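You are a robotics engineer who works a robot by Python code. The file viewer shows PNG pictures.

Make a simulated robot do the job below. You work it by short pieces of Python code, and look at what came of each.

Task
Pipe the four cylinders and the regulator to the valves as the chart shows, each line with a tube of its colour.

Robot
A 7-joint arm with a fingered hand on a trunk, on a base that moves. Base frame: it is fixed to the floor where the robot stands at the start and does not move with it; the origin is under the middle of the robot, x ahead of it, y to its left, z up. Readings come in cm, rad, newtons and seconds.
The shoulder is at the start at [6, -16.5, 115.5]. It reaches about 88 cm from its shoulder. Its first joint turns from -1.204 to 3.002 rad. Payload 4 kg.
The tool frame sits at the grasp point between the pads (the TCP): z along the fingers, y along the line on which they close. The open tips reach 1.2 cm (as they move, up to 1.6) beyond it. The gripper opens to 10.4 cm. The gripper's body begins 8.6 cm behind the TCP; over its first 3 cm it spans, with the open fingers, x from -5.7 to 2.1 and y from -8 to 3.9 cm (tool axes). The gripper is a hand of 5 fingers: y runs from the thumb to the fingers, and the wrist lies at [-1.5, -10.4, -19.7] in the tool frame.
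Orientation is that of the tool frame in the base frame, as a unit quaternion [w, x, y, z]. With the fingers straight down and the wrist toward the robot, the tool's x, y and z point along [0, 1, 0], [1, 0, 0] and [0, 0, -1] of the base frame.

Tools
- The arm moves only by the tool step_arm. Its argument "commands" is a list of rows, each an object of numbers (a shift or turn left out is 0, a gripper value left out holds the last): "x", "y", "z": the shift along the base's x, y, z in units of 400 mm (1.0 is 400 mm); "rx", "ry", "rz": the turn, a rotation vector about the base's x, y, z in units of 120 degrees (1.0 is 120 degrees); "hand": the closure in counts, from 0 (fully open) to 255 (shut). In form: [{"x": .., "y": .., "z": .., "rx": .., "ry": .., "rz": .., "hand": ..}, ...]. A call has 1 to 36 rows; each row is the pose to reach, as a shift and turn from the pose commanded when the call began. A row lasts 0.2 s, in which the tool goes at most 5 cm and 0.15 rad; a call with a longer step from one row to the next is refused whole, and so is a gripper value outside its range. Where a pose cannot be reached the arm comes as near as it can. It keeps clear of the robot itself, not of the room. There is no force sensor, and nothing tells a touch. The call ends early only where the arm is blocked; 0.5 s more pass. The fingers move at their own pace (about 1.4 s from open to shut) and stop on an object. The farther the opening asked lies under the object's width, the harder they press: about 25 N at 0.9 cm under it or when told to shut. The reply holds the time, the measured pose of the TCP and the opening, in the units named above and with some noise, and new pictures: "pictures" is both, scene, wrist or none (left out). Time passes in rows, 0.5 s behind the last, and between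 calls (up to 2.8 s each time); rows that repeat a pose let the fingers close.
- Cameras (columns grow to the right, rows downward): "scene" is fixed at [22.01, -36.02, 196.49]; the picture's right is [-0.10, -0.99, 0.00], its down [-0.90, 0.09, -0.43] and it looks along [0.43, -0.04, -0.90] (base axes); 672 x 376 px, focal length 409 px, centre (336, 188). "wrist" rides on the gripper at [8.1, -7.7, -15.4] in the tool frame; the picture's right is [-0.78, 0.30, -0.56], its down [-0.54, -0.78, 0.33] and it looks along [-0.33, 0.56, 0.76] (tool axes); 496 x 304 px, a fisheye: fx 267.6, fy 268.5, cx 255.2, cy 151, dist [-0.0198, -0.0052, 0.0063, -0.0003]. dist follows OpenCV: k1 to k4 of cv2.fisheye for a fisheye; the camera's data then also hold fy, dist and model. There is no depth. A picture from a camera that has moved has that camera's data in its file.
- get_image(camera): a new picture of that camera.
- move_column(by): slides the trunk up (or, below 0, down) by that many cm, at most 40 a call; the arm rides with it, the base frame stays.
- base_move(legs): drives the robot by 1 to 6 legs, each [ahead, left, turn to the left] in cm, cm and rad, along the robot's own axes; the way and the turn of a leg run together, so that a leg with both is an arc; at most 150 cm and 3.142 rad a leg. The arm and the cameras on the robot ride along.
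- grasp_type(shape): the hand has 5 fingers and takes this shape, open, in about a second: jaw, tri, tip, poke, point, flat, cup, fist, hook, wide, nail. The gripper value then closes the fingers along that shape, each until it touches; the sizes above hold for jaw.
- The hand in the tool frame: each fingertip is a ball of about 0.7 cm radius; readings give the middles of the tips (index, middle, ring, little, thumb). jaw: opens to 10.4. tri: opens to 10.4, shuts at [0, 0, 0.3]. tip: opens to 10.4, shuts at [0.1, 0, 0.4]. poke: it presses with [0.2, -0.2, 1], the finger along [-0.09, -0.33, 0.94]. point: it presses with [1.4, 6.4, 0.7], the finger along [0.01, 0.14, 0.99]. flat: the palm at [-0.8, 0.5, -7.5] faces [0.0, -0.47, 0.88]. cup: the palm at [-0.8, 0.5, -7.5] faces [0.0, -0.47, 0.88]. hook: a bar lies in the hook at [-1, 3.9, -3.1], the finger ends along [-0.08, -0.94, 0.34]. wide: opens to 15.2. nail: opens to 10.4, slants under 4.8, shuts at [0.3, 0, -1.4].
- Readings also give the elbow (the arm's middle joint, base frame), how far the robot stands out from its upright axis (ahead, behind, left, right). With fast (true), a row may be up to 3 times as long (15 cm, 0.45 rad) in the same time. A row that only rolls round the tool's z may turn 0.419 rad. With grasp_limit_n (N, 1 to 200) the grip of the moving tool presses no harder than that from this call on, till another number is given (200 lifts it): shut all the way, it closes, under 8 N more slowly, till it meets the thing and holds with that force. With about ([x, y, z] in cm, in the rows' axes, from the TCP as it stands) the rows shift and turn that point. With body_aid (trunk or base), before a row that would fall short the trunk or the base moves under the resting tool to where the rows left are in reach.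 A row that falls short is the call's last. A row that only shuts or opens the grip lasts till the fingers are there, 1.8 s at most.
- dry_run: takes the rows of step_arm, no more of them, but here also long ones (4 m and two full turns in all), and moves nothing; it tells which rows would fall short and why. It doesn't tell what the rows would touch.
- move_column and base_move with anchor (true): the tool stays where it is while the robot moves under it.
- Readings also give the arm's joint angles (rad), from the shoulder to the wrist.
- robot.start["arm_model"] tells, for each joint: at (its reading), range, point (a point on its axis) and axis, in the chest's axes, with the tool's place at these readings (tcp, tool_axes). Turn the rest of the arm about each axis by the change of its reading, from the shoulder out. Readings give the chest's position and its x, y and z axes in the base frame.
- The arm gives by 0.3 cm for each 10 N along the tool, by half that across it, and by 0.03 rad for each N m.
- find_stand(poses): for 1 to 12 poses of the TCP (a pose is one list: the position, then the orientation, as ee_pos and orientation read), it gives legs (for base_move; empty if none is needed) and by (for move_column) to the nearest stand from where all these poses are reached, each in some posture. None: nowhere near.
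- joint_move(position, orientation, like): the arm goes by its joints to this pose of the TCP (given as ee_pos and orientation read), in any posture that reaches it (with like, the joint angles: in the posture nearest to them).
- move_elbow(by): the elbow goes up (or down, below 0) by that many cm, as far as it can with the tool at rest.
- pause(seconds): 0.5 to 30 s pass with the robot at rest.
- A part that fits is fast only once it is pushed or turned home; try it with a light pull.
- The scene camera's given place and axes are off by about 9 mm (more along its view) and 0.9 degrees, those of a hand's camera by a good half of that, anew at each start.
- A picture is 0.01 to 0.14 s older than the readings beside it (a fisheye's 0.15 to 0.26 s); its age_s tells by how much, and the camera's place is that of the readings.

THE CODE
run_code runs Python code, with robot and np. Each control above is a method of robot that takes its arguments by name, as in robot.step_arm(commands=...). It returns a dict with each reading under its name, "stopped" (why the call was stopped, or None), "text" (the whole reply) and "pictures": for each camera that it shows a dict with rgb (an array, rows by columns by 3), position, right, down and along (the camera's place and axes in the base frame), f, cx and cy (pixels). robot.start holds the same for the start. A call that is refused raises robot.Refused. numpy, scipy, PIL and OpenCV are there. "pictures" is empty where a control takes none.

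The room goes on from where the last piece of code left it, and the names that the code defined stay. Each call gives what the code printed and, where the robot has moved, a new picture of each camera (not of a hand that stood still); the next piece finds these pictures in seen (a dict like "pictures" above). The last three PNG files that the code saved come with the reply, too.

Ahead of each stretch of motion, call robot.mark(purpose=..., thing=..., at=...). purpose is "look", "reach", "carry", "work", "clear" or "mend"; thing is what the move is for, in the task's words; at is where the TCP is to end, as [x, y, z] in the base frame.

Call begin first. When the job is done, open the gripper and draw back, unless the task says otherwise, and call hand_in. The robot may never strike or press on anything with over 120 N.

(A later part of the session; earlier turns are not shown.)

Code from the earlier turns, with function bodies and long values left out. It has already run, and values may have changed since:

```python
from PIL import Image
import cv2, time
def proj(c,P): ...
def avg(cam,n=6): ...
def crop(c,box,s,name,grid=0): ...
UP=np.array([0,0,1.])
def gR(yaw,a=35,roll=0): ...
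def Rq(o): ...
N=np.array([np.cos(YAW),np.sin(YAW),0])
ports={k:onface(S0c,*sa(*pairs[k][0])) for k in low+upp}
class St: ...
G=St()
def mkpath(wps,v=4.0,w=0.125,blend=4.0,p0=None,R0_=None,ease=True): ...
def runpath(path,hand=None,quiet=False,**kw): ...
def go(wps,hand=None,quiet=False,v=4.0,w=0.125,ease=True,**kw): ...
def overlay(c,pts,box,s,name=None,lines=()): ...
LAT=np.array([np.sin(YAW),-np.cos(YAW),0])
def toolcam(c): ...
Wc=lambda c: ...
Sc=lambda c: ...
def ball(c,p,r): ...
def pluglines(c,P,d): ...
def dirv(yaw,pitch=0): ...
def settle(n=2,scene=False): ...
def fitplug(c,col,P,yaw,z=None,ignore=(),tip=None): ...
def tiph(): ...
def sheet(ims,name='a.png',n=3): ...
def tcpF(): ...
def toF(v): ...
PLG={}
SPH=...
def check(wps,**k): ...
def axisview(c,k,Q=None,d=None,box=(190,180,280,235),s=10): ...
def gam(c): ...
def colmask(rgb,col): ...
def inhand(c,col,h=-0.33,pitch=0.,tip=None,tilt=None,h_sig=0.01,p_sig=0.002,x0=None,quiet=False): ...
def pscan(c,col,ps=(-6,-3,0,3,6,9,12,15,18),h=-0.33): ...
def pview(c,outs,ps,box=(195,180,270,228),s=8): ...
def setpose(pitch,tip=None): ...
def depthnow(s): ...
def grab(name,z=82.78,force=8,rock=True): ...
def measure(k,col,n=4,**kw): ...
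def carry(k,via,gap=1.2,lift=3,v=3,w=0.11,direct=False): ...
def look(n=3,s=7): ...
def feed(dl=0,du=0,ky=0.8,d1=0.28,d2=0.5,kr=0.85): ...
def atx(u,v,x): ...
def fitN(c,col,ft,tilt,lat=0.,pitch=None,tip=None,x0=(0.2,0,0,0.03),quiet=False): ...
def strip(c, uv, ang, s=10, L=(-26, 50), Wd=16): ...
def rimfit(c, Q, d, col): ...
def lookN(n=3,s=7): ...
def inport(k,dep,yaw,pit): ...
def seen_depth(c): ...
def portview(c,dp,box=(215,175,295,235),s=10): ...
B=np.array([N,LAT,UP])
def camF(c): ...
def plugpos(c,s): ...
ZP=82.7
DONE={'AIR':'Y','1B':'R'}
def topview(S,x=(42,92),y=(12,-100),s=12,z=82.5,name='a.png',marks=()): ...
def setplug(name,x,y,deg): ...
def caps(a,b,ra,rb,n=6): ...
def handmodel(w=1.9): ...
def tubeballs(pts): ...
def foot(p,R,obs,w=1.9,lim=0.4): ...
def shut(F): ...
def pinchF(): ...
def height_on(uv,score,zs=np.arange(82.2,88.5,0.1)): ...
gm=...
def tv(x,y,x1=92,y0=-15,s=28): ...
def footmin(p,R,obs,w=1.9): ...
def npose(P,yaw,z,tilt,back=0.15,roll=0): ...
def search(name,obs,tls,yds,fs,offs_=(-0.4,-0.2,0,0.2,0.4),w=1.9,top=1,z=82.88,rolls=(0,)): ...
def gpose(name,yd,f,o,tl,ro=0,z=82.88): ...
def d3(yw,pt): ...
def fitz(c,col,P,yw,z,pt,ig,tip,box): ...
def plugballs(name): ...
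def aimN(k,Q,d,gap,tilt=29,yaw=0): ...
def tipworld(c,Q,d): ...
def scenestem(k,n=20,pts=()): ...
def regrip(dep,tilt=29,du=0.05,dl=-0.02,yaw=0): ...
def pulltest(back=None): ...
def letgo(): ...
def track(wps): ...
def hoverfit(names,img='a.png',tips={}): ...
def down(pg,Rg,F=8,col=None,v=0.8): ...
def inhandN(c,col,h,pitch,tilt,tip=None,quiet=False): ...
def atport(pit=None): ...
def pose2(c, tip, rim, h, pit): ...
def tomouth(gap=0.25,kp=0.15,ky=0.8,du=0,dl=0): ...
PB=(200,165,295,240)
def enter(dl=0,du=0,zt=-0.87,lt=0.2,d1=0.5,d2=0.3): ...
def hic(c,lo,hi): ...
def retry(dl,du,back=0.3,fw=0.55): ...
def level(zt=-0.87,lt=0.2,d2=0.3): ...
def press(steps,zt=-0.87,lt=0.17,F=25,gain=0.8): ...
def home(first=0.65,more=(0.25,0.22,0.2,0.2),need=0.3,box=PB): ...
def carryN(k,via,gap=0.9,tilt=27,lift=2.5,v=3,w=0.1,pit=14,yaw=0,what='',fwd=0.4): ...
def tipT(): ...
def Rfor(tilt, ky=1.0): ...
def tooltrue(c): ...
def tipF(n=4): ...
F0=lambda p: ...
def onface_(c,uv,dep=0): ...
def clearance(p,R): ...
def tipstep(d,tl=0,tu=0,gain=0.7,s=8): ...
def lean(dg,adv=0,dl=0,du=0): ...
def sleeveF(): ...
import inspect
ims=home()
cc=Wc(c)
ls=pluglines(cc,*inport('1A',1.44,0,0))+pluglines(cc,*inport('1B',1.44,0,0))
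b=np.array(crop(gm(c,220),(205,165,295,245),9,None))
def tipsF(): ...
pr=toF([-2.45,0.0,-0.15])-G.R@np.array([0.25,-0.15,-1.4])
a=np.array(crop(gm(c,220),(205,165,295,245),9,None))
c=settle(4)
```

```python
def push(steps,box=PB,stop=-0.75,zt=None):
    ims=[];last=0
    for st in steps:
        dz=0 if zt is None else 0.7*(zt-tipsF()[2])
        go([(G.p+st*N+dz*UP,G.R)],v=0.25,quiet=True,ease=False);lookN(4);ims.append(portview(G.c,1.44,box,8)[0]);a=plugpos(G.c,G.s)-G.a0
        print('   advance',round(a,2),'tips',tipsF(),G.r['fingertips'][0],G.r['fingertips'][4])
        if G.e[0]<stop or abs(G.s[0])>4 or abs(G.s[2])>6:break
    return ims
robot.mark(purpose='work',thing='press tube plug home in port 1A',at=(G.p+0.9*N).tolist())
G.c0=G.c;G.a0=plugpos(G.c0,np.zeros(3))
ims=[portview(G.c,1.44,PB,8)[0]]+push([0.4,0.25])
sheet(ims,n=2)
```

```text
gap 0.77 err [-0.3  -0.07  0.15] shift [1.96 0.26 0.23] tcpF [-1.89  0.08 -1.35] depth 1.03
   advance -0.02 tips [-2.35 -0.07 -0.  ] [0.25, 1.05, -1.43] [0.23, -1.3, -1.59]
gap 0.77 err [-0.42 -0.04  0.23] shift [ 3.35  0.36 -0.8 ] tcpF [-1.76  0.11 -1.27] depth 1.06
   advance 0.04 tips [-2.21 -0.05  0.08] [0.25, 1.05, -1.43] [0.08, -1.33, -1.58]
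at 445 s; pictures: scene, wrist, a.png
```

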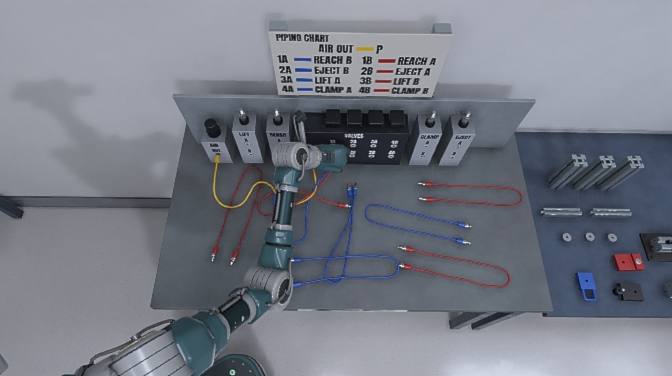

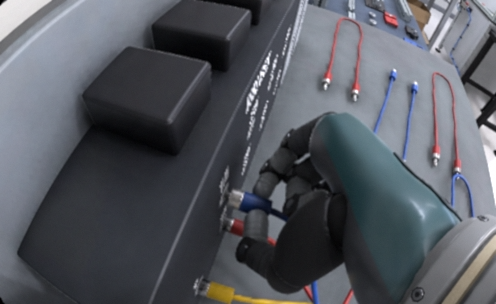

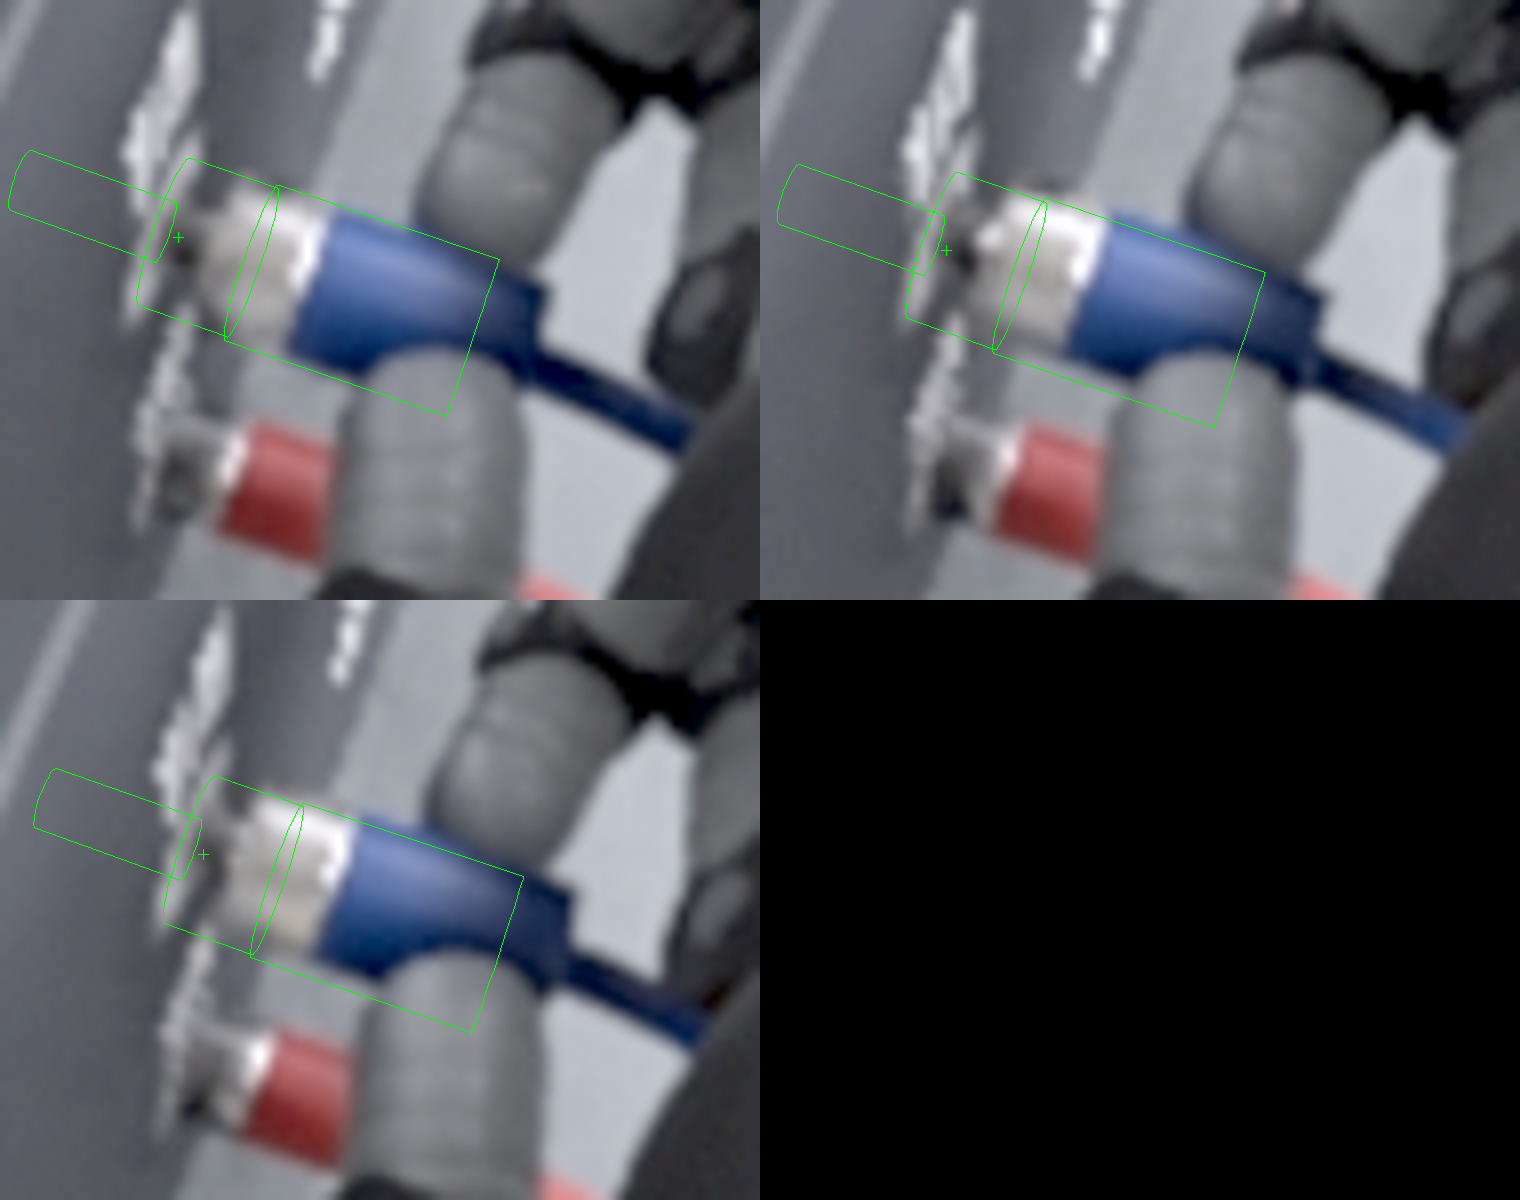

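```python
def push(steps,box=PB,stop=-0.75,zt=None,sl=6):
    ims=[];last=0
    for st in steps:
        dz=0 if zt is None else 0.7*(zt-tipsF()[2])
        go([(G.p+st*N+dz*UP,G.R)],v=0.25,quiet=True,ease=False);lookN(4);ims.append(portview(G.c,1.44,box,8)[0]);a=plugpos(G.c,G.s)-G.a0
        print('   advance',round(a,2),'tips',tipsF(),G.r['fingertips'][0],G.r['fingertips'][4])
        if G.e[0]<stop or abs(G.s[0])>sl or abs(G.s[2])>6:break
    return ims
ims=push([0.22],zt=0)
sheet(ims,n=2)
```

```text
gap 0.78 err [-0.53  0.06  0.1 ] shift [4.36 0.45 0.42] tcpF [-1.65  0.21 -1.45] depth 1.1
   advance 0.06 tips [-2.1   0.06 -0.1 ] [0.25, 1.05, -1.43] [0.08, -1.19, -1.59]
at 446 s; pictures: scene, wrist, a.png
```

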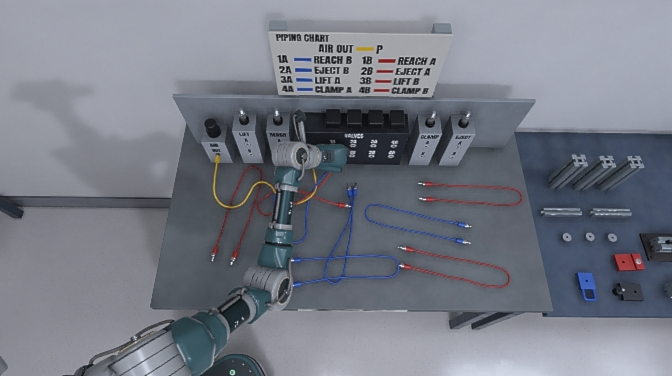

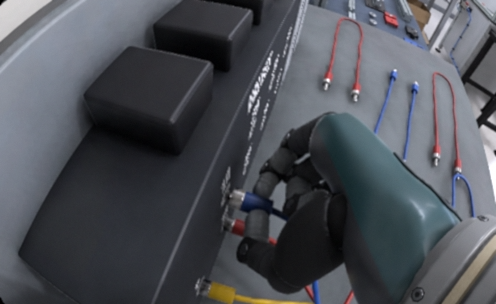

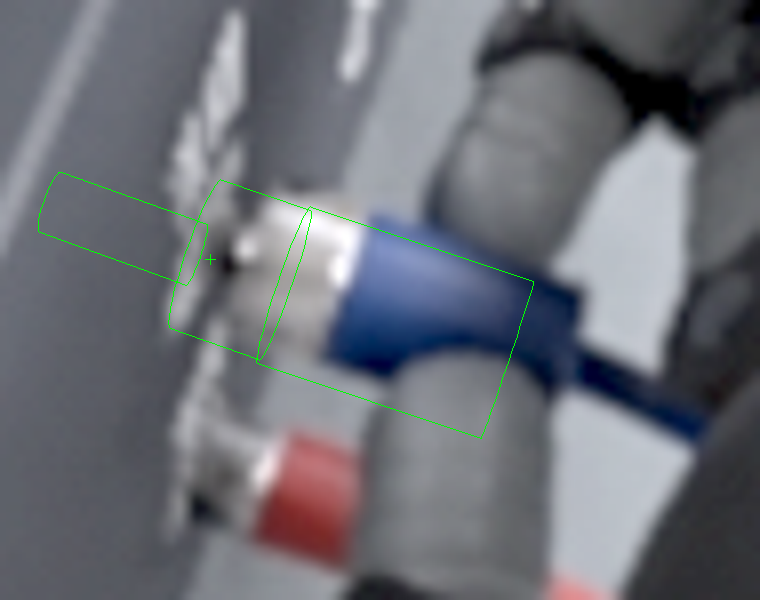

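```python
ims=push([0.2],zt=-0.05,sl=8)
sheet(ims,n=2)
```

```text
gap 0.77 err [-0.7  -0.04 -0.06] shift [ 4.93  0.52 -0.01] tcpF [-1.62  0.11 -1.57] depth 1.09
   advance 0.09 tips [-2.07 -0.04 -0.22] [0.25, 1.05, -1.43] [0.08, -1.19, -1.59]
at 447 s; pictures: scene, wrist, a.png
```

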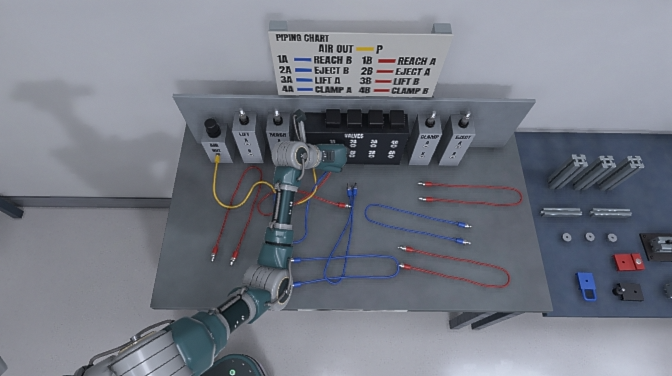

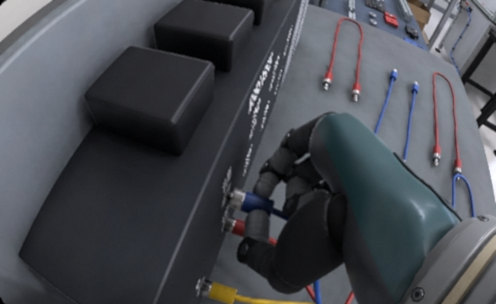

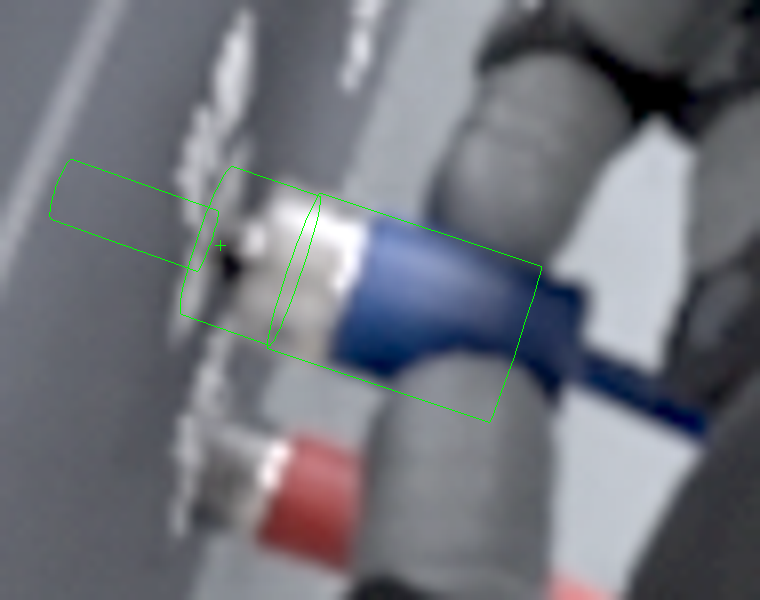

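```python
def nudge(dn=0,dl=0,du=0,box=PB):
    go([(G.p+dn*N+dl*LAT+du*UP,G.R)],v=0.15,quiet=True,ease=False);lookN(4);a=plugpos(G.c,G.s)-G.a0
    print('   advance',round(a,2),'tips',tipsF(),G.r['fingertips'][0],G.r['fingertips'][4]);return portview(G.c,1.44,box,8)[0]
ims=[nudge(du=0.25)]
sheet(ims,n=2)
```

```text
gap 0.75 err [-0.41 -0.01 -0.02] shift [4.33 0.43 0.29] tcpF [-1.33  0.14 -1.28] depth 1.42
   advance 0.51 tips [-1.78 -0.01  0.07] [0.25, 1.05, -1.43] [0.08, -1.19, -1.59]
at 448 s; pictures: scene, wrist, a.png
```

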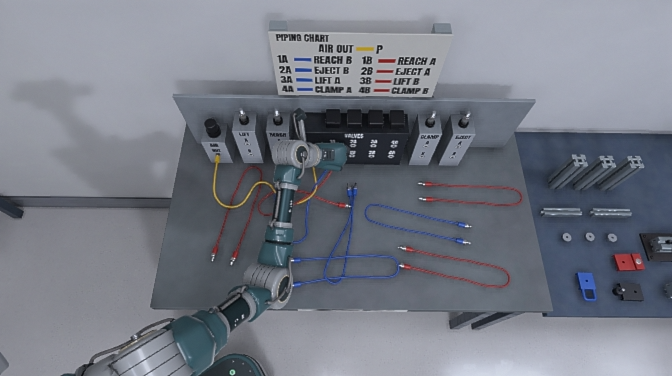

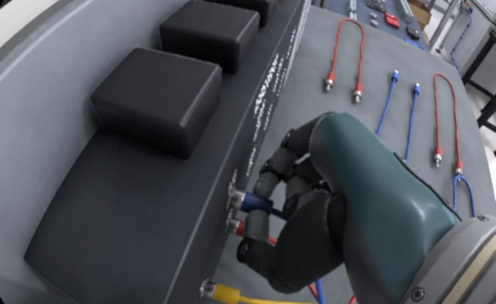

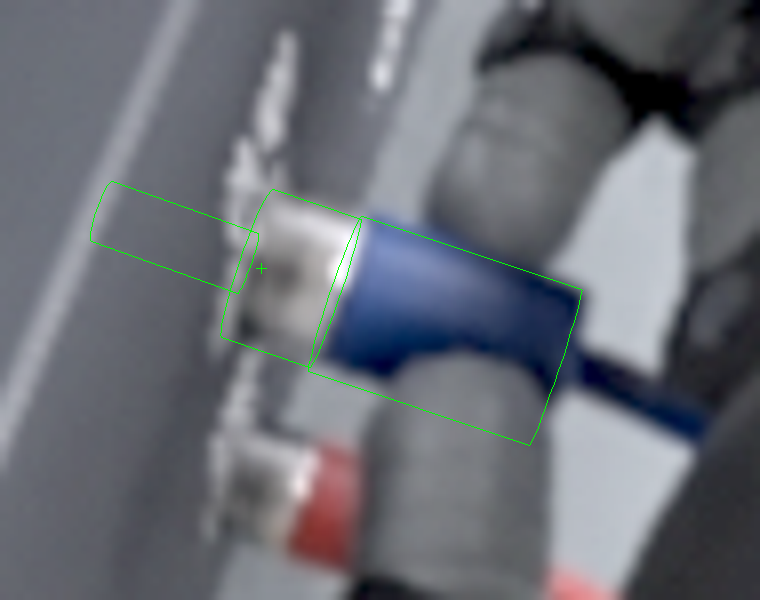

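```python
ims=[nudge(dn=0.15)]
im,mv=pulltest();ims.append(im)
sheet(ims,n=2)
```

```text
gap 0.75 err [-0.55 -0.02  0.01] shift [4.34 0.48 0.42] tcpF [-1.32  0.13 -1.25] depth 1.44
   advance 0.47 tips [-1.77 -0.02  0.1 ] [0.25, 1.05, -1.43] [0.08, -1.19, -1.59]
gap 0.69 err [ 0.33 -0.12 -0.11] shift [ 1.27 -0.38  0.53] tcpF [-1.49  0.03 -1.37] depth 1.49
plug moved under the pull -0.06
at 451 s; pictures: scene, wrist, a.png
```

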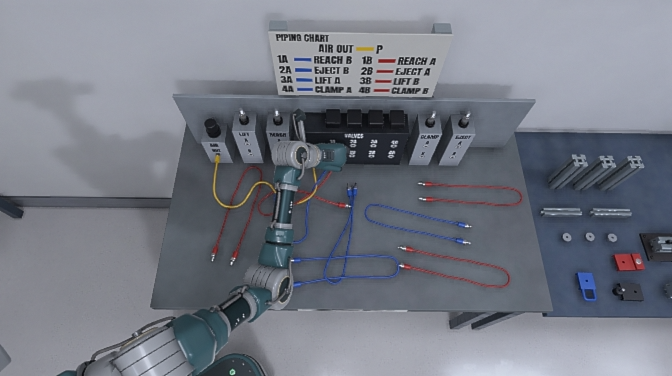

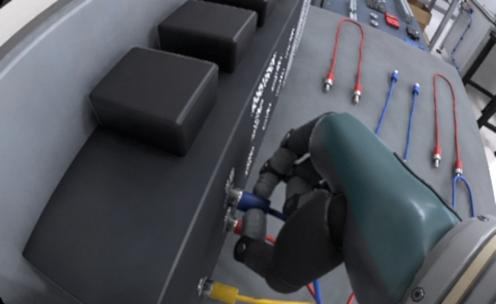

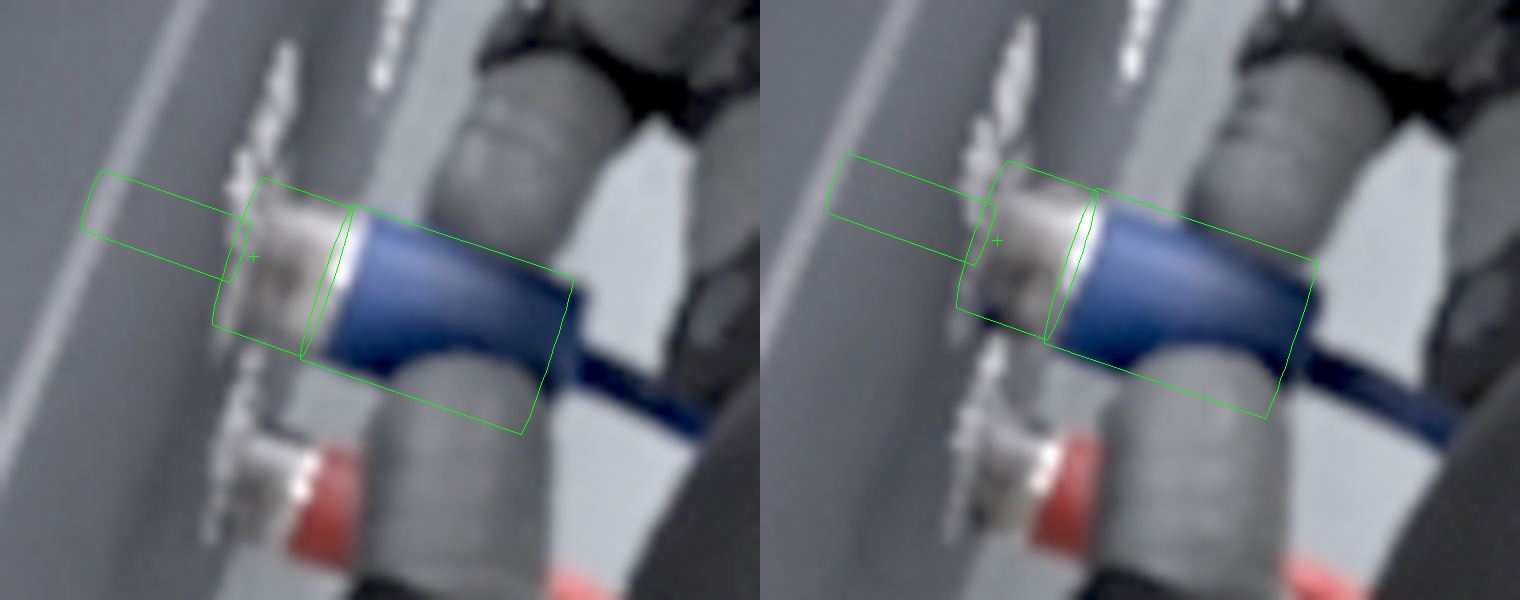

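```python
DONE['1A']='B'
S=avg('scene',20)
topview(S,x=(44,90),y=(0,-62),s=22,name='a.png')
print({k:(np.round(v[0][:2],1),round(np.degrees(v[1]))) for k,v in PLG.items()})
```

```text
{'Y1': (array([ 71.8, -38.8]), -60), 'R2a': (array([ 69.3, -40.4]), -96), 'R2b': (array([ 79.1, -41.8]), -38), 'B1a': (array([ 77. , -26.7]), 15), 'B1b': (array([ 81.5, -29. ]), 37), 'B2a': (array([ 73.7, -44.5]), 2), 'B2b': (array([ 74.2, -46.6]), -20)}
at 451 s; pictures: a.png
```

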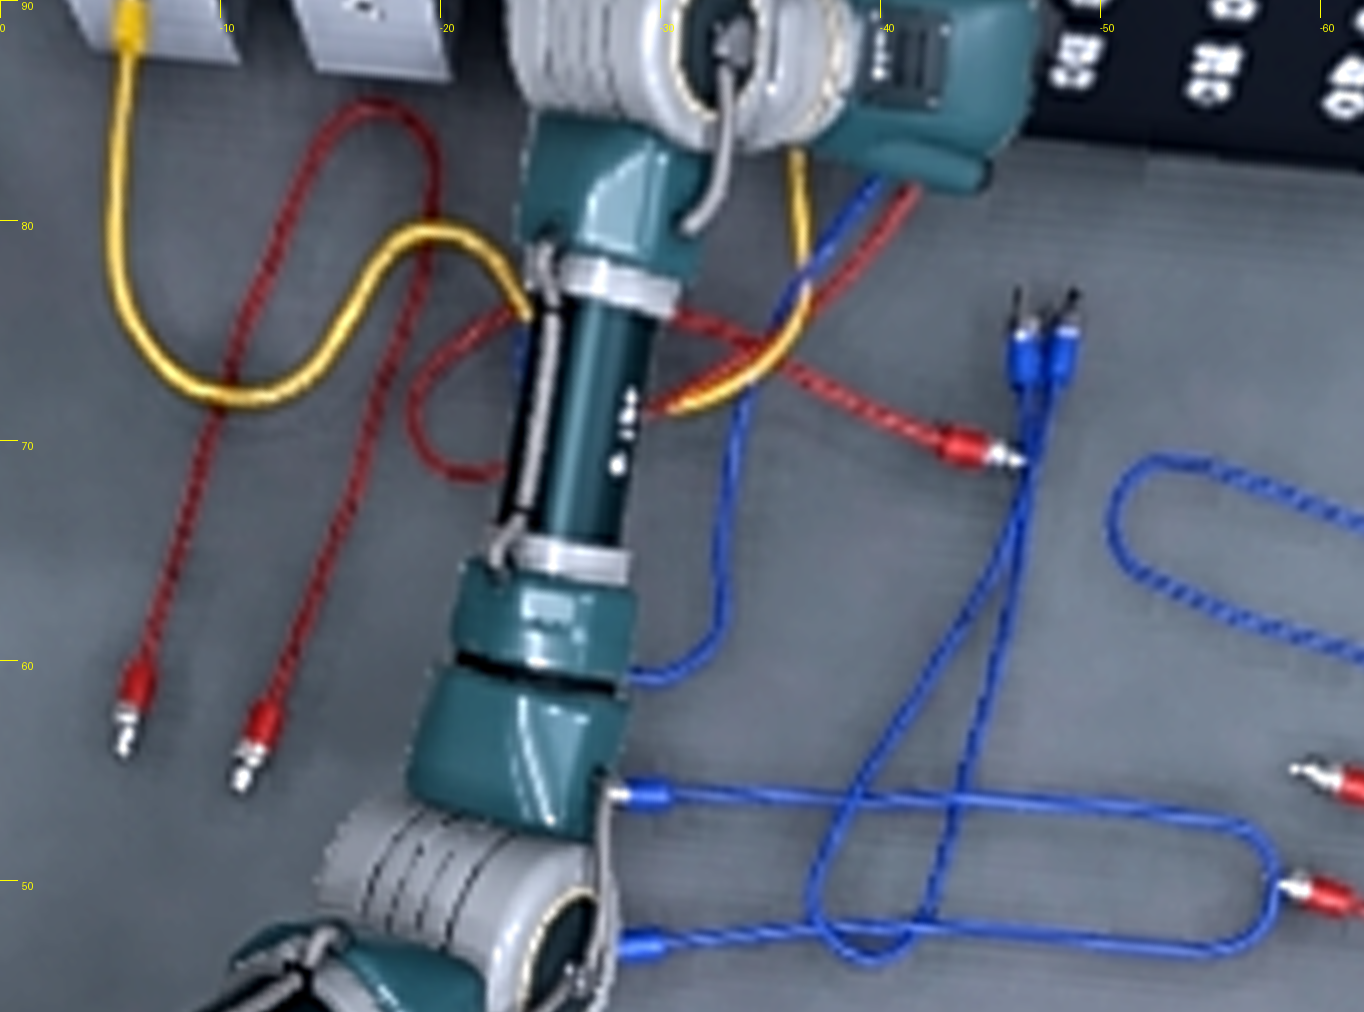

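```python
sc_=Sc(S)
for nm,(x,y,d) in dict(R2a=(69.7,-43.7,-105),B2a=(73.8,-46.6,2),B2b=(74,-48.3,-10)).items():
    P,yw=fitplug(sc_,nm[0],np.array([x,y,ZP]),np.radians(d),ZP) if nm=='R2a' else (np.array([x,y,ZP]),np.radians(d))
    PLG[nm]=(P,yw);print(nm,P,np.degrees(yw))
setplug('R2a',PLG['R2a'][0][0],PLG['R2a'][0][1],-105)
obs={'B2a':plugballs('B2a'),'B2b':plugballs('B2b'),'B2t':tubeballs([[72,-46.8,82.3],[67,-46.6,82.5],[60,-42.5,82.25]])+tubeballs([[72,-48,82.3],[67,-46.6,82.5],[58,-44.5,82.25]]),
 'blue1A':tubeballs([[78,-40,92],[73,-35.5,87.5],[69,-33.7,84],[61,-32.8,82.3]]),'yel':tubeballs([[80,-36,87.3],[75,-36.4,86],[72,-34,84.5],[70.5,-30,83.3]]),'red1B':tubeballs([[81,-42,87.6],[77,-40,86.5],[73.5,-35,84],[71,-29,83]])}
search('R2a',obs,[29,33],[-75,-80,-85,-90,-95,-100],[-0.3],top=4)
for yd in(-80,-85,-90):
    pr=gpose('R2a',yd,-0.3,0,30);print(yd,clearance(*pr),foot(*pr,obs))
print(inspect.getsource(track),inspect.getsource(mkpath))
```

```text
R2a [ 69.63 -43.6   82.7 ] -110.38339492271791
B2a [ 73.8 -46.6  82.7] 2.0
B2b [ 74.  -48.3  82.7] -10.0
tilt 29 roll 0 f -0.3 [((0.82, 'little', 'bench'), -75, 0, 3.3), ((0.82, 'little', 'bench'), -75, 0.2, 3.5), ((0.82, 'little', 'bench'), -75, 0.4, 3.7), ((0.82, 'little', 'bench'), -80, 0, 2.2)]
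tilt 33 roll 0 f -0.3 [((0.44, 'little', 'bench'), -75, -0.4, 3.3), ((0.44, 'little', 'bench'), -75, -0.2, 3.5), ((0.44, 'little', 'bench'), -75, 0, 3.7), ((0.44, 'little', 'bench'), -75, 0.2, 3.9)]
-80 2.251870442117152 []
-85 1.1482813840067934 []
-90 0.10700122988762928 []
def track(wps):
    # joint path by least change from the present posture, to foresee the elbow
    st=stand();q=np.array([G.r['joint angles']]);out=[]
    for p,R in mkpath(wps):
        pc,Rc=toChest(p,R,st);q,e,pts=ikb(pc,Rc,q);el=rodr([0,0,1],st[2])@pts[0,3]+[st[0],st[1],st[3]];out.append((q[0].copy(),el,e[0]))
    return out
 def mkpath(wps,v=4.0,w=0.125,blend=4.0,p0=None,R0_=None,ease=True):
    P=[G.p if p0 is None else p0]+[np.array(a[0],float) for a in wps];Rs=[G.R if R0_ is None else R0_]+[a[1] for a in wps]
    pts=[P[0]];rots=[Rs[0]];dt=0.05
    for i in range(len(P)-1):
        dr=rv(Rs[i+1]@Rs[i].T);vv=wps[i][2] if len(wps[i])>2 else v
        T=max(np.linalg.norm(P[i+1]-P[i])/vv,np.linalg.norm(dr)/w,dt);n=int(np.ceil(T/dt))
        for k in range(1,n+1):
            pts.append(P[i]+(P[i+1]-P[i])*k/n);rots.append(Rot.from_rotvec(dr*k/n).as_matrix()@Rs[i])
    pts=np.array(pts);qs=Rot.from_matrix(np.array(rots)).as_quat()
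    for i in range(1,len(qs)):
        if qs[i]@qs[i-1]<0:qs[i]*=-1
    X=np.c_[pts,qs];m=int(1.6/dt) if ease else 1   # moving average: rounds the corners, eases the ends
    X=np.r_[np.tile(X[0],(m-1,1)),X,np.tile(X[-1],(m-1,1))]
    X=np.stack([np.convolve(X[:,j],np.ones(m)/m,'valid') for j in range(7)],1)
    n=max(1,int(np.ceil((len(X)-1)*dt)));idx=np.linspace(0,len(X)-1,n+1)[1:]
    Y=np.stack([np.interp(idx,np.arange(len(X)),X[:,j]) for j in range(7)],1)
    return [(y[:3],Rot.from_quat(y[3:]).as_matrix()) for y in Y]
at 451 s; pictures: none, as the robot has not moved
```

```python
print(SPH)
def seatclear(p,R,skip=()):
    out=(99,None)
    W=np.array([p+R@np.array(c_) for c_,r_ in SPH]);rr=np.array([r_ for c_,r_ in SPH])
    for k in DONE:
        if k in skip:continue
        for dd,r in((0.6,.7),(1.3,.7),(2.1,.7),(3.2,.25),(4.5,.25)):
            m=(np.linalg.norm(W-(ports[k]-dd*N),axis=1)-rr-r).min()
            if m<out[0]:out=(round(float(m),2),k)
    return out
for yd in(-75,-80,-85):
    pr=gpose('R2a',yd,-0.3,0,30);print(yd,clearance(*pr),seatclear(*pr),seatclear(pr[0]+[0,0,1.5],pr[1]),seatclear(pr[0]+[0,0,5],pr[1]))
    W=np.array([pr[0]+pr[1]@np.array(c_) for c_,r_ in SPH]);rr=np.array([r_ for c_,r_ in SPH])
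    for nm in('blue1A','yel','red1B'):
        O=np.array([b[0] for b in obs[nm]]);print('   ',nm,round((np.linalg.norm(W[:,None]-O[None],axis=2)-rr[:,None]-.23).min(),2))
```

```text
[([-1.5, -10.4, -19.7], 5.0), ([-1.5, -7.1, -15.3], 4.2), ([8.1, -7.7, -15.4], 2.3), ([4.5, -8, -15.4], 1.5), ([-1.5, -1, -10], 4.0), ([-1.5, 2, -7], 3.6), ([-4, 2, -4.5], 1.5), ([0.5, -3, -7], 2.2), ([0.2, 0, -1.2], 1.0)]
-75 3.4093694251211986 (3.46, '1A') (4.82, '1A') (5.61, '1A')
    blue1A 0.49
    yel 2.27
    red1B 2.44
-80 2.251870442117152 (3.37, '1A') (4.75, '1A') (5.31, '1A')
    blue1A 0.13
    yel 1.94
    red1B 2.29
-85 1.1482813840067934 (3.15, '1A') (4.09, '1A') (5.02, '1A')
    blue1A -0.23
    yel 1.62
    red1B 2.16
at 451 s; pictures: none, as the robot has not moved
```

```python
setplug('R2a',69.63,-43.6,-107)
pg,Rg=gpose('R2a',-82,-0.3,0,30)
p0=np.array(G.r['ee_pos'])
wp=[(p0+[0,0,2.2]-1.2*N,G.R,1.5),(np.array([73.5,-45,94.]),gR(np.radians(-45),30)),(pg+[0,-0.5,6],Rg),(pg+[0,0,1.5],Rg,1.8)]
if check(wp):
    print(np.round(min((t[1] for t in track(wp)),key=lambda e:e[2]),1))
    letgo()
    robot.mark(purpose='reach',thing='free plug of the red tube from 1B',at=pg.tolist())
    if go(wp):hoverfit(['R2a'])
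```

```text
17 rows, clearance 1.4 every row is in reach
[ 43.5 -21.2  98.2]
t 455.2 pos [69.73, -43.69, 83.12] gap 2.16 stopped None q [0.632, 0.531, 0.918, 0.812, -1.007, -1.815, 2.55] elbow [50.39, -15.3, 101.4] chestz 123.48
  err [0.01 0.2  0.09] 0.005
R2a moved by [-0.83 -0.19] 16.3 -> [ 68.8  -43.79] -91
at 456 s; pictures: scene, wrist, a.png
```

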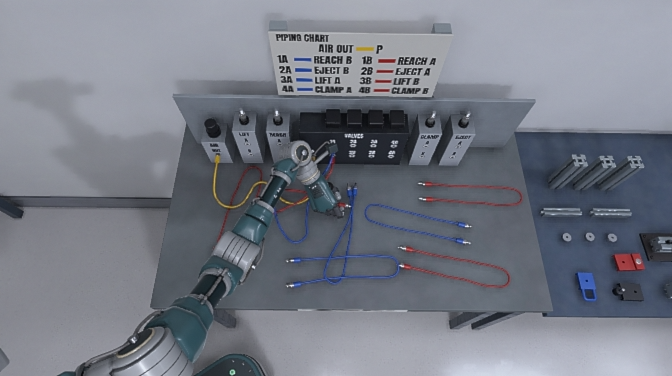

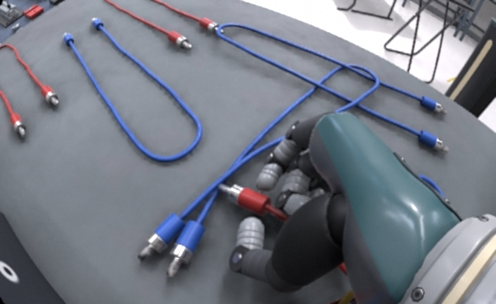

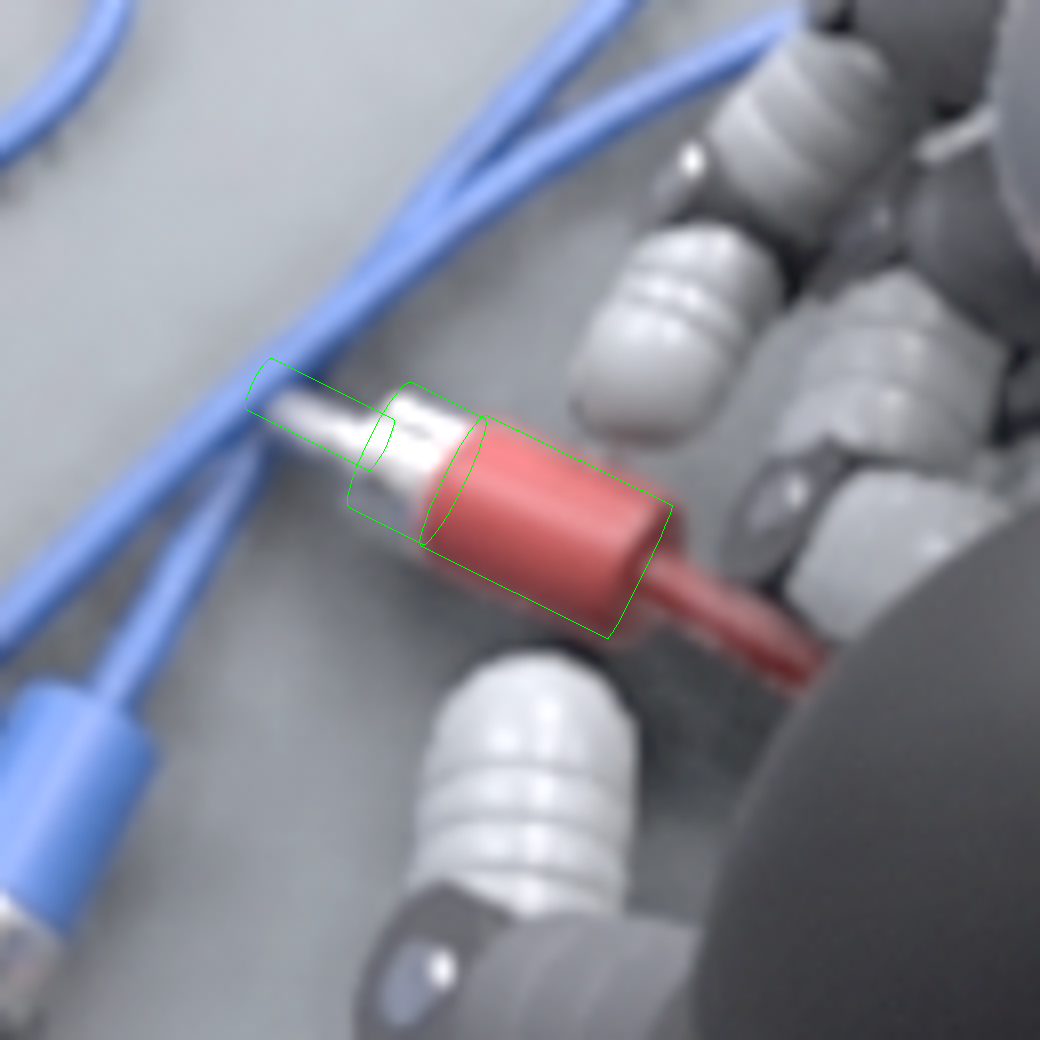

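```python
c=G.c;cc=Wc(c);S2=avg('scene',16);sc_=Sc(S2)
tc=Wc(toolcam(c));ft=np.array(G.r['fingertips'])
hull=lambda *bs:cv2.convexHull(np.vstack([ball(tc,np.array(b[0]),b[1]) for b in bs]).astype(np.float32))[:,0]
ig=[hull((ft[4],.88),([.15,-4.15,-2.8],1.1)),hull((ft[0],.78),([.2,3.35,-2.25],.9)),np.array([[274,203],[280,170],[340,120],[340,280],[270,260],[276,232],[288,216]],float)]
tip=np.array([185+268/8,135+395/8])
out=[]
for z in(82.7,83.0,83.3,83.6,83.9):
    for pt in(0,-10,-20,-30):
        P,yw,cost=fitz(c,'R',G.fit['R2a'][0],G.fit['R2a'][1],z,np.radians(pt),ig,tip,(225,175,290,228));out.append((cost,z,pt,P,np.degrees(yw)))
for o in sorted(out,key=lambda o:o[0])[:8]:print(o)
a=np.array(crop(gam(S),(325,190,365,220),20,None));b=np.array(crop(gam(S2),(325,190,365,220),20,None));sheet([a,b],n=2)
```

```text
(np.float64(25.569476408967514), 83.3, -10, array([ 69.06, -43.67,  83.3 ]), np.float64(-93.86723574168606))
(np.float64(25.898365978826103), 83.6, -10, array([ 69.2 , -43.62,  83.6 ]), np.float64(-93.98651738671316))
(np.float64(26.558614741883638), 83.0, -10, array([ 68.93, -43.72,  83.  ]), np.float64(-93.71290369990113))
(np.float64(27.459912610412534), 83.9, -10, array([ 69.33, -43.57,  83.9 ]), np.float64(-94.08811281295937))
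(np.float64(28.577878070250456), 82.7, -10, array([ 68.8 , -43.77,  82.7 ]), np.float64(-93.56698488726214))
(np.float64(33.957564411219586), 83.9, -20, array([ 69.33, -43.63,  83.9 ]), np.float64(-97.91063033840342))
(np.float64(34.934017371341966), 83.6, -20, array([ 69.19, -43.68,  83.6 ]), np.float64(-97.77728508005123))
(np.float64(35.64498981669719), 83.0, 0, array([ 68.93, -43.69,  83.  ]), np.float64(-89.84307639143229))
at 456 s; pictures: a.png
```

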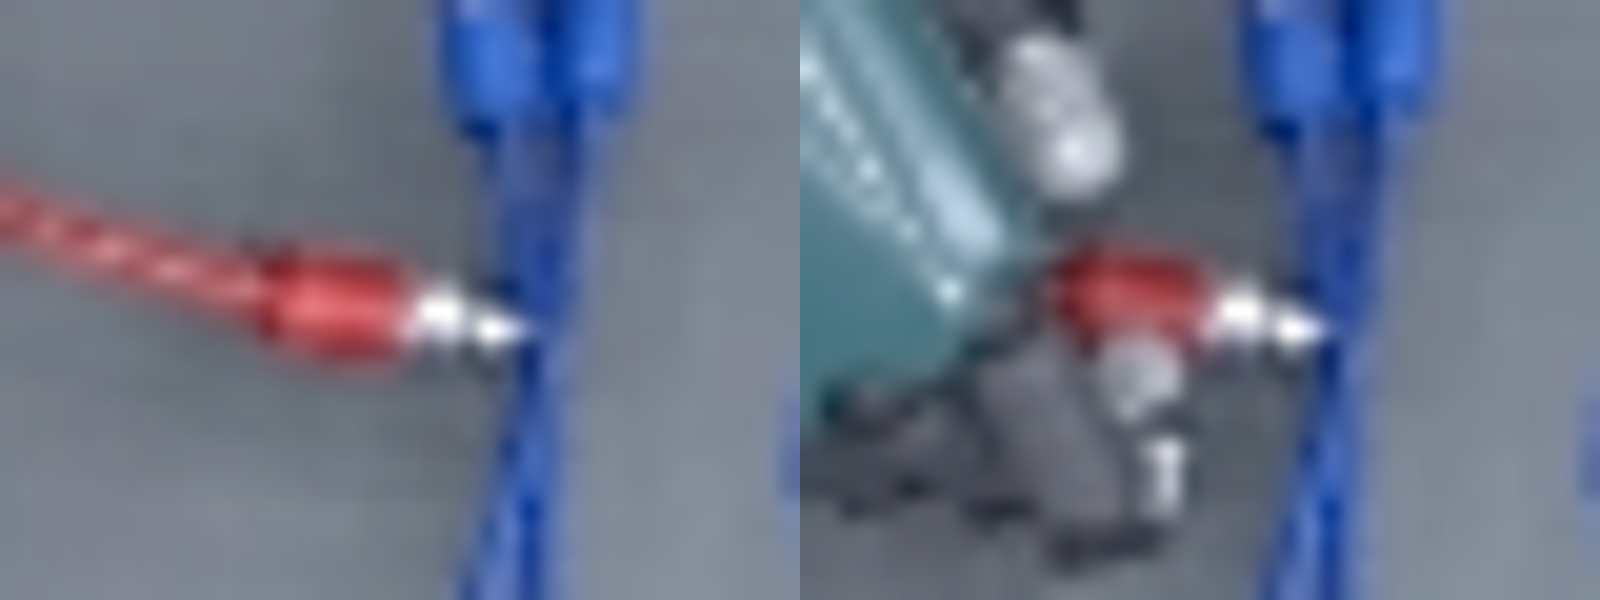

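```python
setplug('R2a',69.17,-43.63,-97)
pg,Rg=gpose('R2a',-84,-0.3,0,30,z=83.45)
print(clearance(pg,Rg),foot(pg,Rg,obs))
robot.mark(purpose='reach',thing='free plug of the red tube from 1B',at=pg.tolist())
down(pg,Rg,15)
```

```text
1.856511318100189 []
down: err [0.15 0.15 0.01] tips [83.38, 83.57] [[0.22, 1.79, -1.31], [-0.79, -0.41, -4.7]]
gap 0.74 [83.51, 83.63] [0.5, 0.96, -1.31] [0.24, -1.32, -1.61]
at 460 s; pictures: scene, wrist, a.png
```

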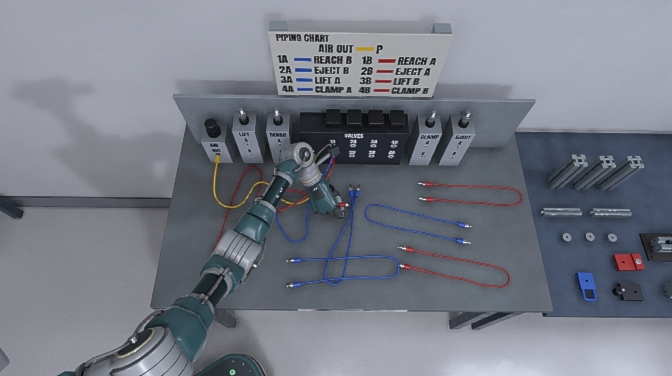

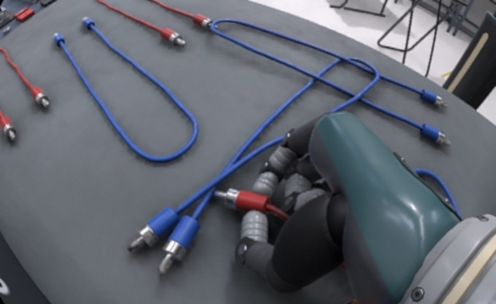

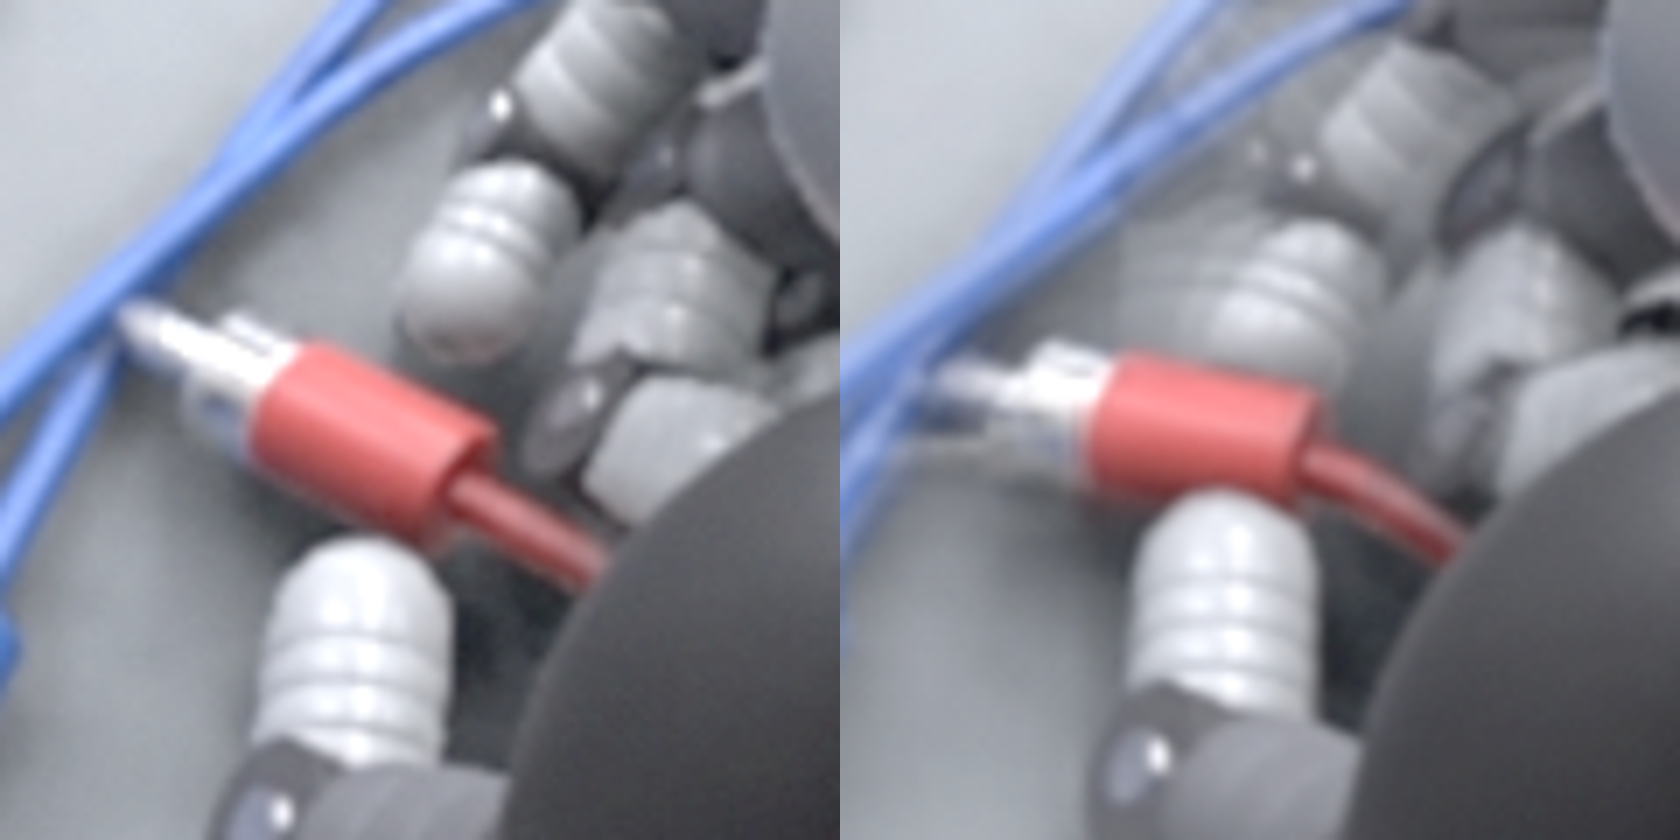

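```python
c=settle(5);G.c=c;print(G.r['finger_gap'],G.r['fingertips'],tiph())
Image.fromarray(np.array(crop(gm(c,190),(195,130,325,260),8,None))).save('a.png')
```

```text
0.75 [[0.33, 0.94, -1.32], [-0.88, -0.15, -5.78], [-2.45, -0.39, -6.57], [-3.67, -0.54, -7.13], [0.22, -1.28, -1.49]] [83.43, 83.5]
at 460 s; pictures: scene, wrist, a.png
```

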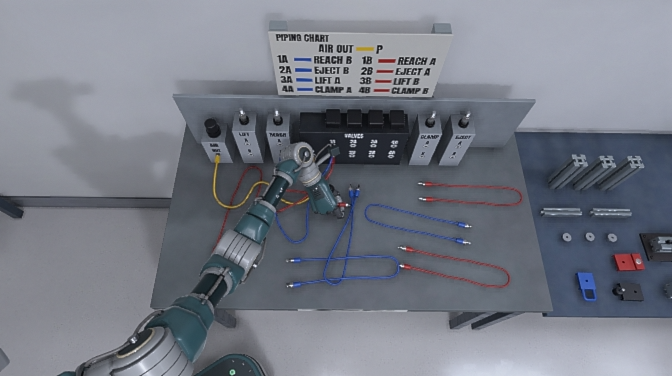

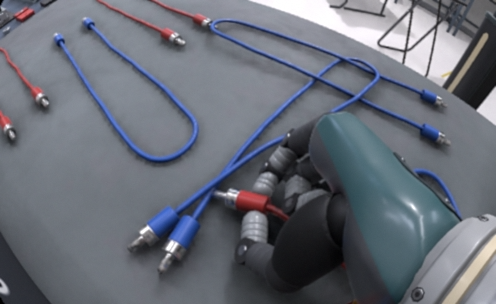

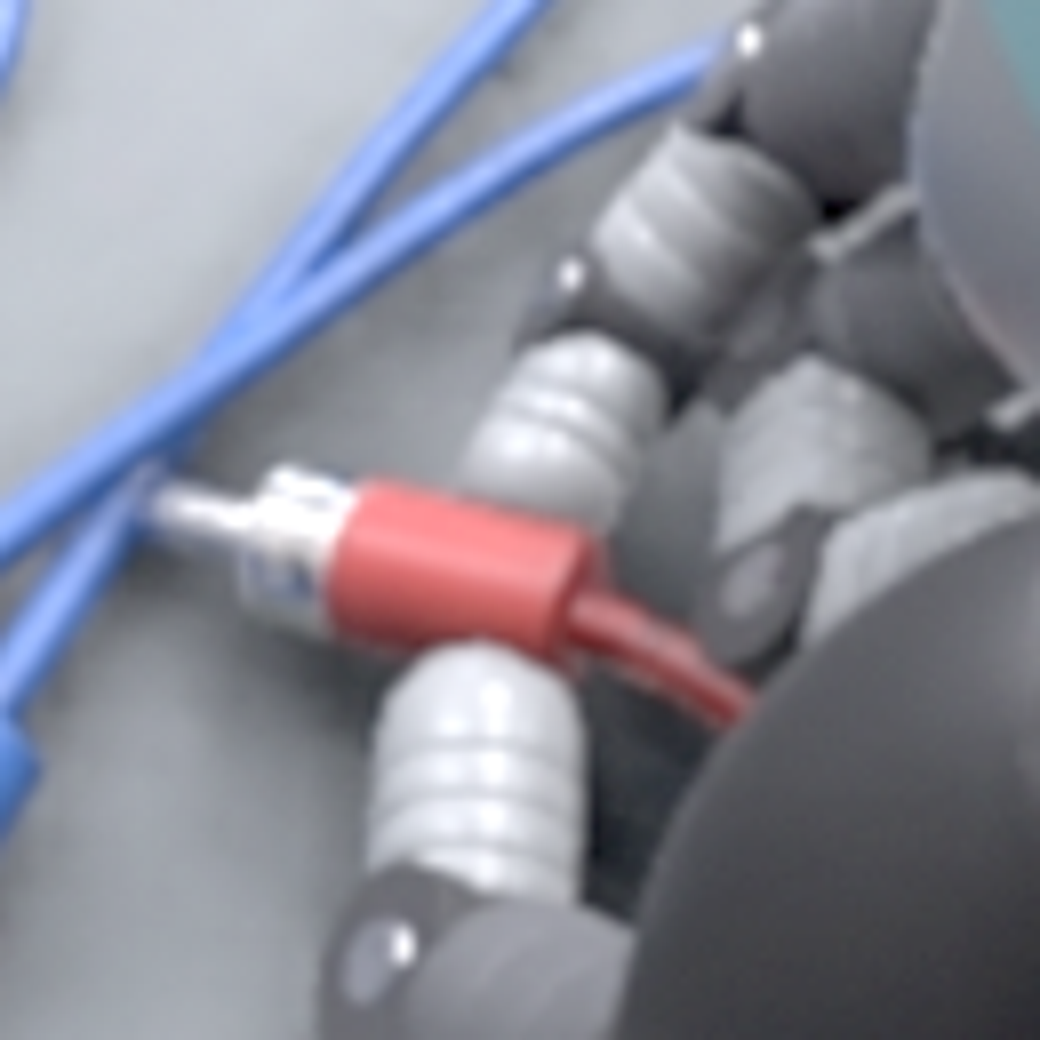

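```python
G.col='R';G.h=1.15
d0=dirv(np.radians(-84))
via=[(G.p-0.7*d0+[0,0,0.5],G.R,1.0),(G.p-1.2*d0+[-0.3,0,3.5],G.R,1.6),(np.array([68.5,-38,91.5]),gR(np.radians(-55),30)),(np.array([71.5,-29,94.]),gR(np.radians(-18),30))]
carryN('RA',via,gap=1.1,tilt=30,lift=0,v=2.6,w=0.09,pit=3,what='red',fwd=0.3)
```

```text
24 rows, clearance 1.0 every row is in reach
lowest elbow [ 38.5 -10.   92.2]
t 465.3 pos [81.82, -26.39, 92.46] gap 0.62 stopped None q [0.424, 0.243, 0.632, 1.625, -0.663, -1.513, 1.477] elbow [43.31, -8.38, 94.55] chestz 123.56
  err [0.07 0.25 0.04] 0.006
gap 0.62 [0.33, 0.94, -1.32] [0.22, -1.28, -1.49] elbow [43.31, -8.38, 94.55]
in hand: fwd of pinch 0.54 right -0.02 yaw -5.2 pitch 3 cost 7.4
port RA score 32 px off [-1.14 -0.46]
tip->port: ahead,right,up [ 1.05  0.24 -0.07]  axis yaw(right),pitch deg [-5.12 -0.09]
cols from 274 rows from 142 port at [279.3  144.21]
[[ 92  92  93  95  82  91  85 101 100 103 110]
 [ 89  91  87  90 102 106 113 103  89  98 101]
 [ 87  89  86 107  90  51  55  92 101  95  96]
 [ 85  88  87  81  90  91  87  99  86  91  92]
 [ 89  89  88  87  90  85  83  89  91  92  93]
 [ 86  87  86  87  84  89  85  89  90  90  90]
 [ 86  86  85  83  78  75  87  88  90  89  89]]
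at 466 s; pictures: scene, wrist, a.png, b.png
```

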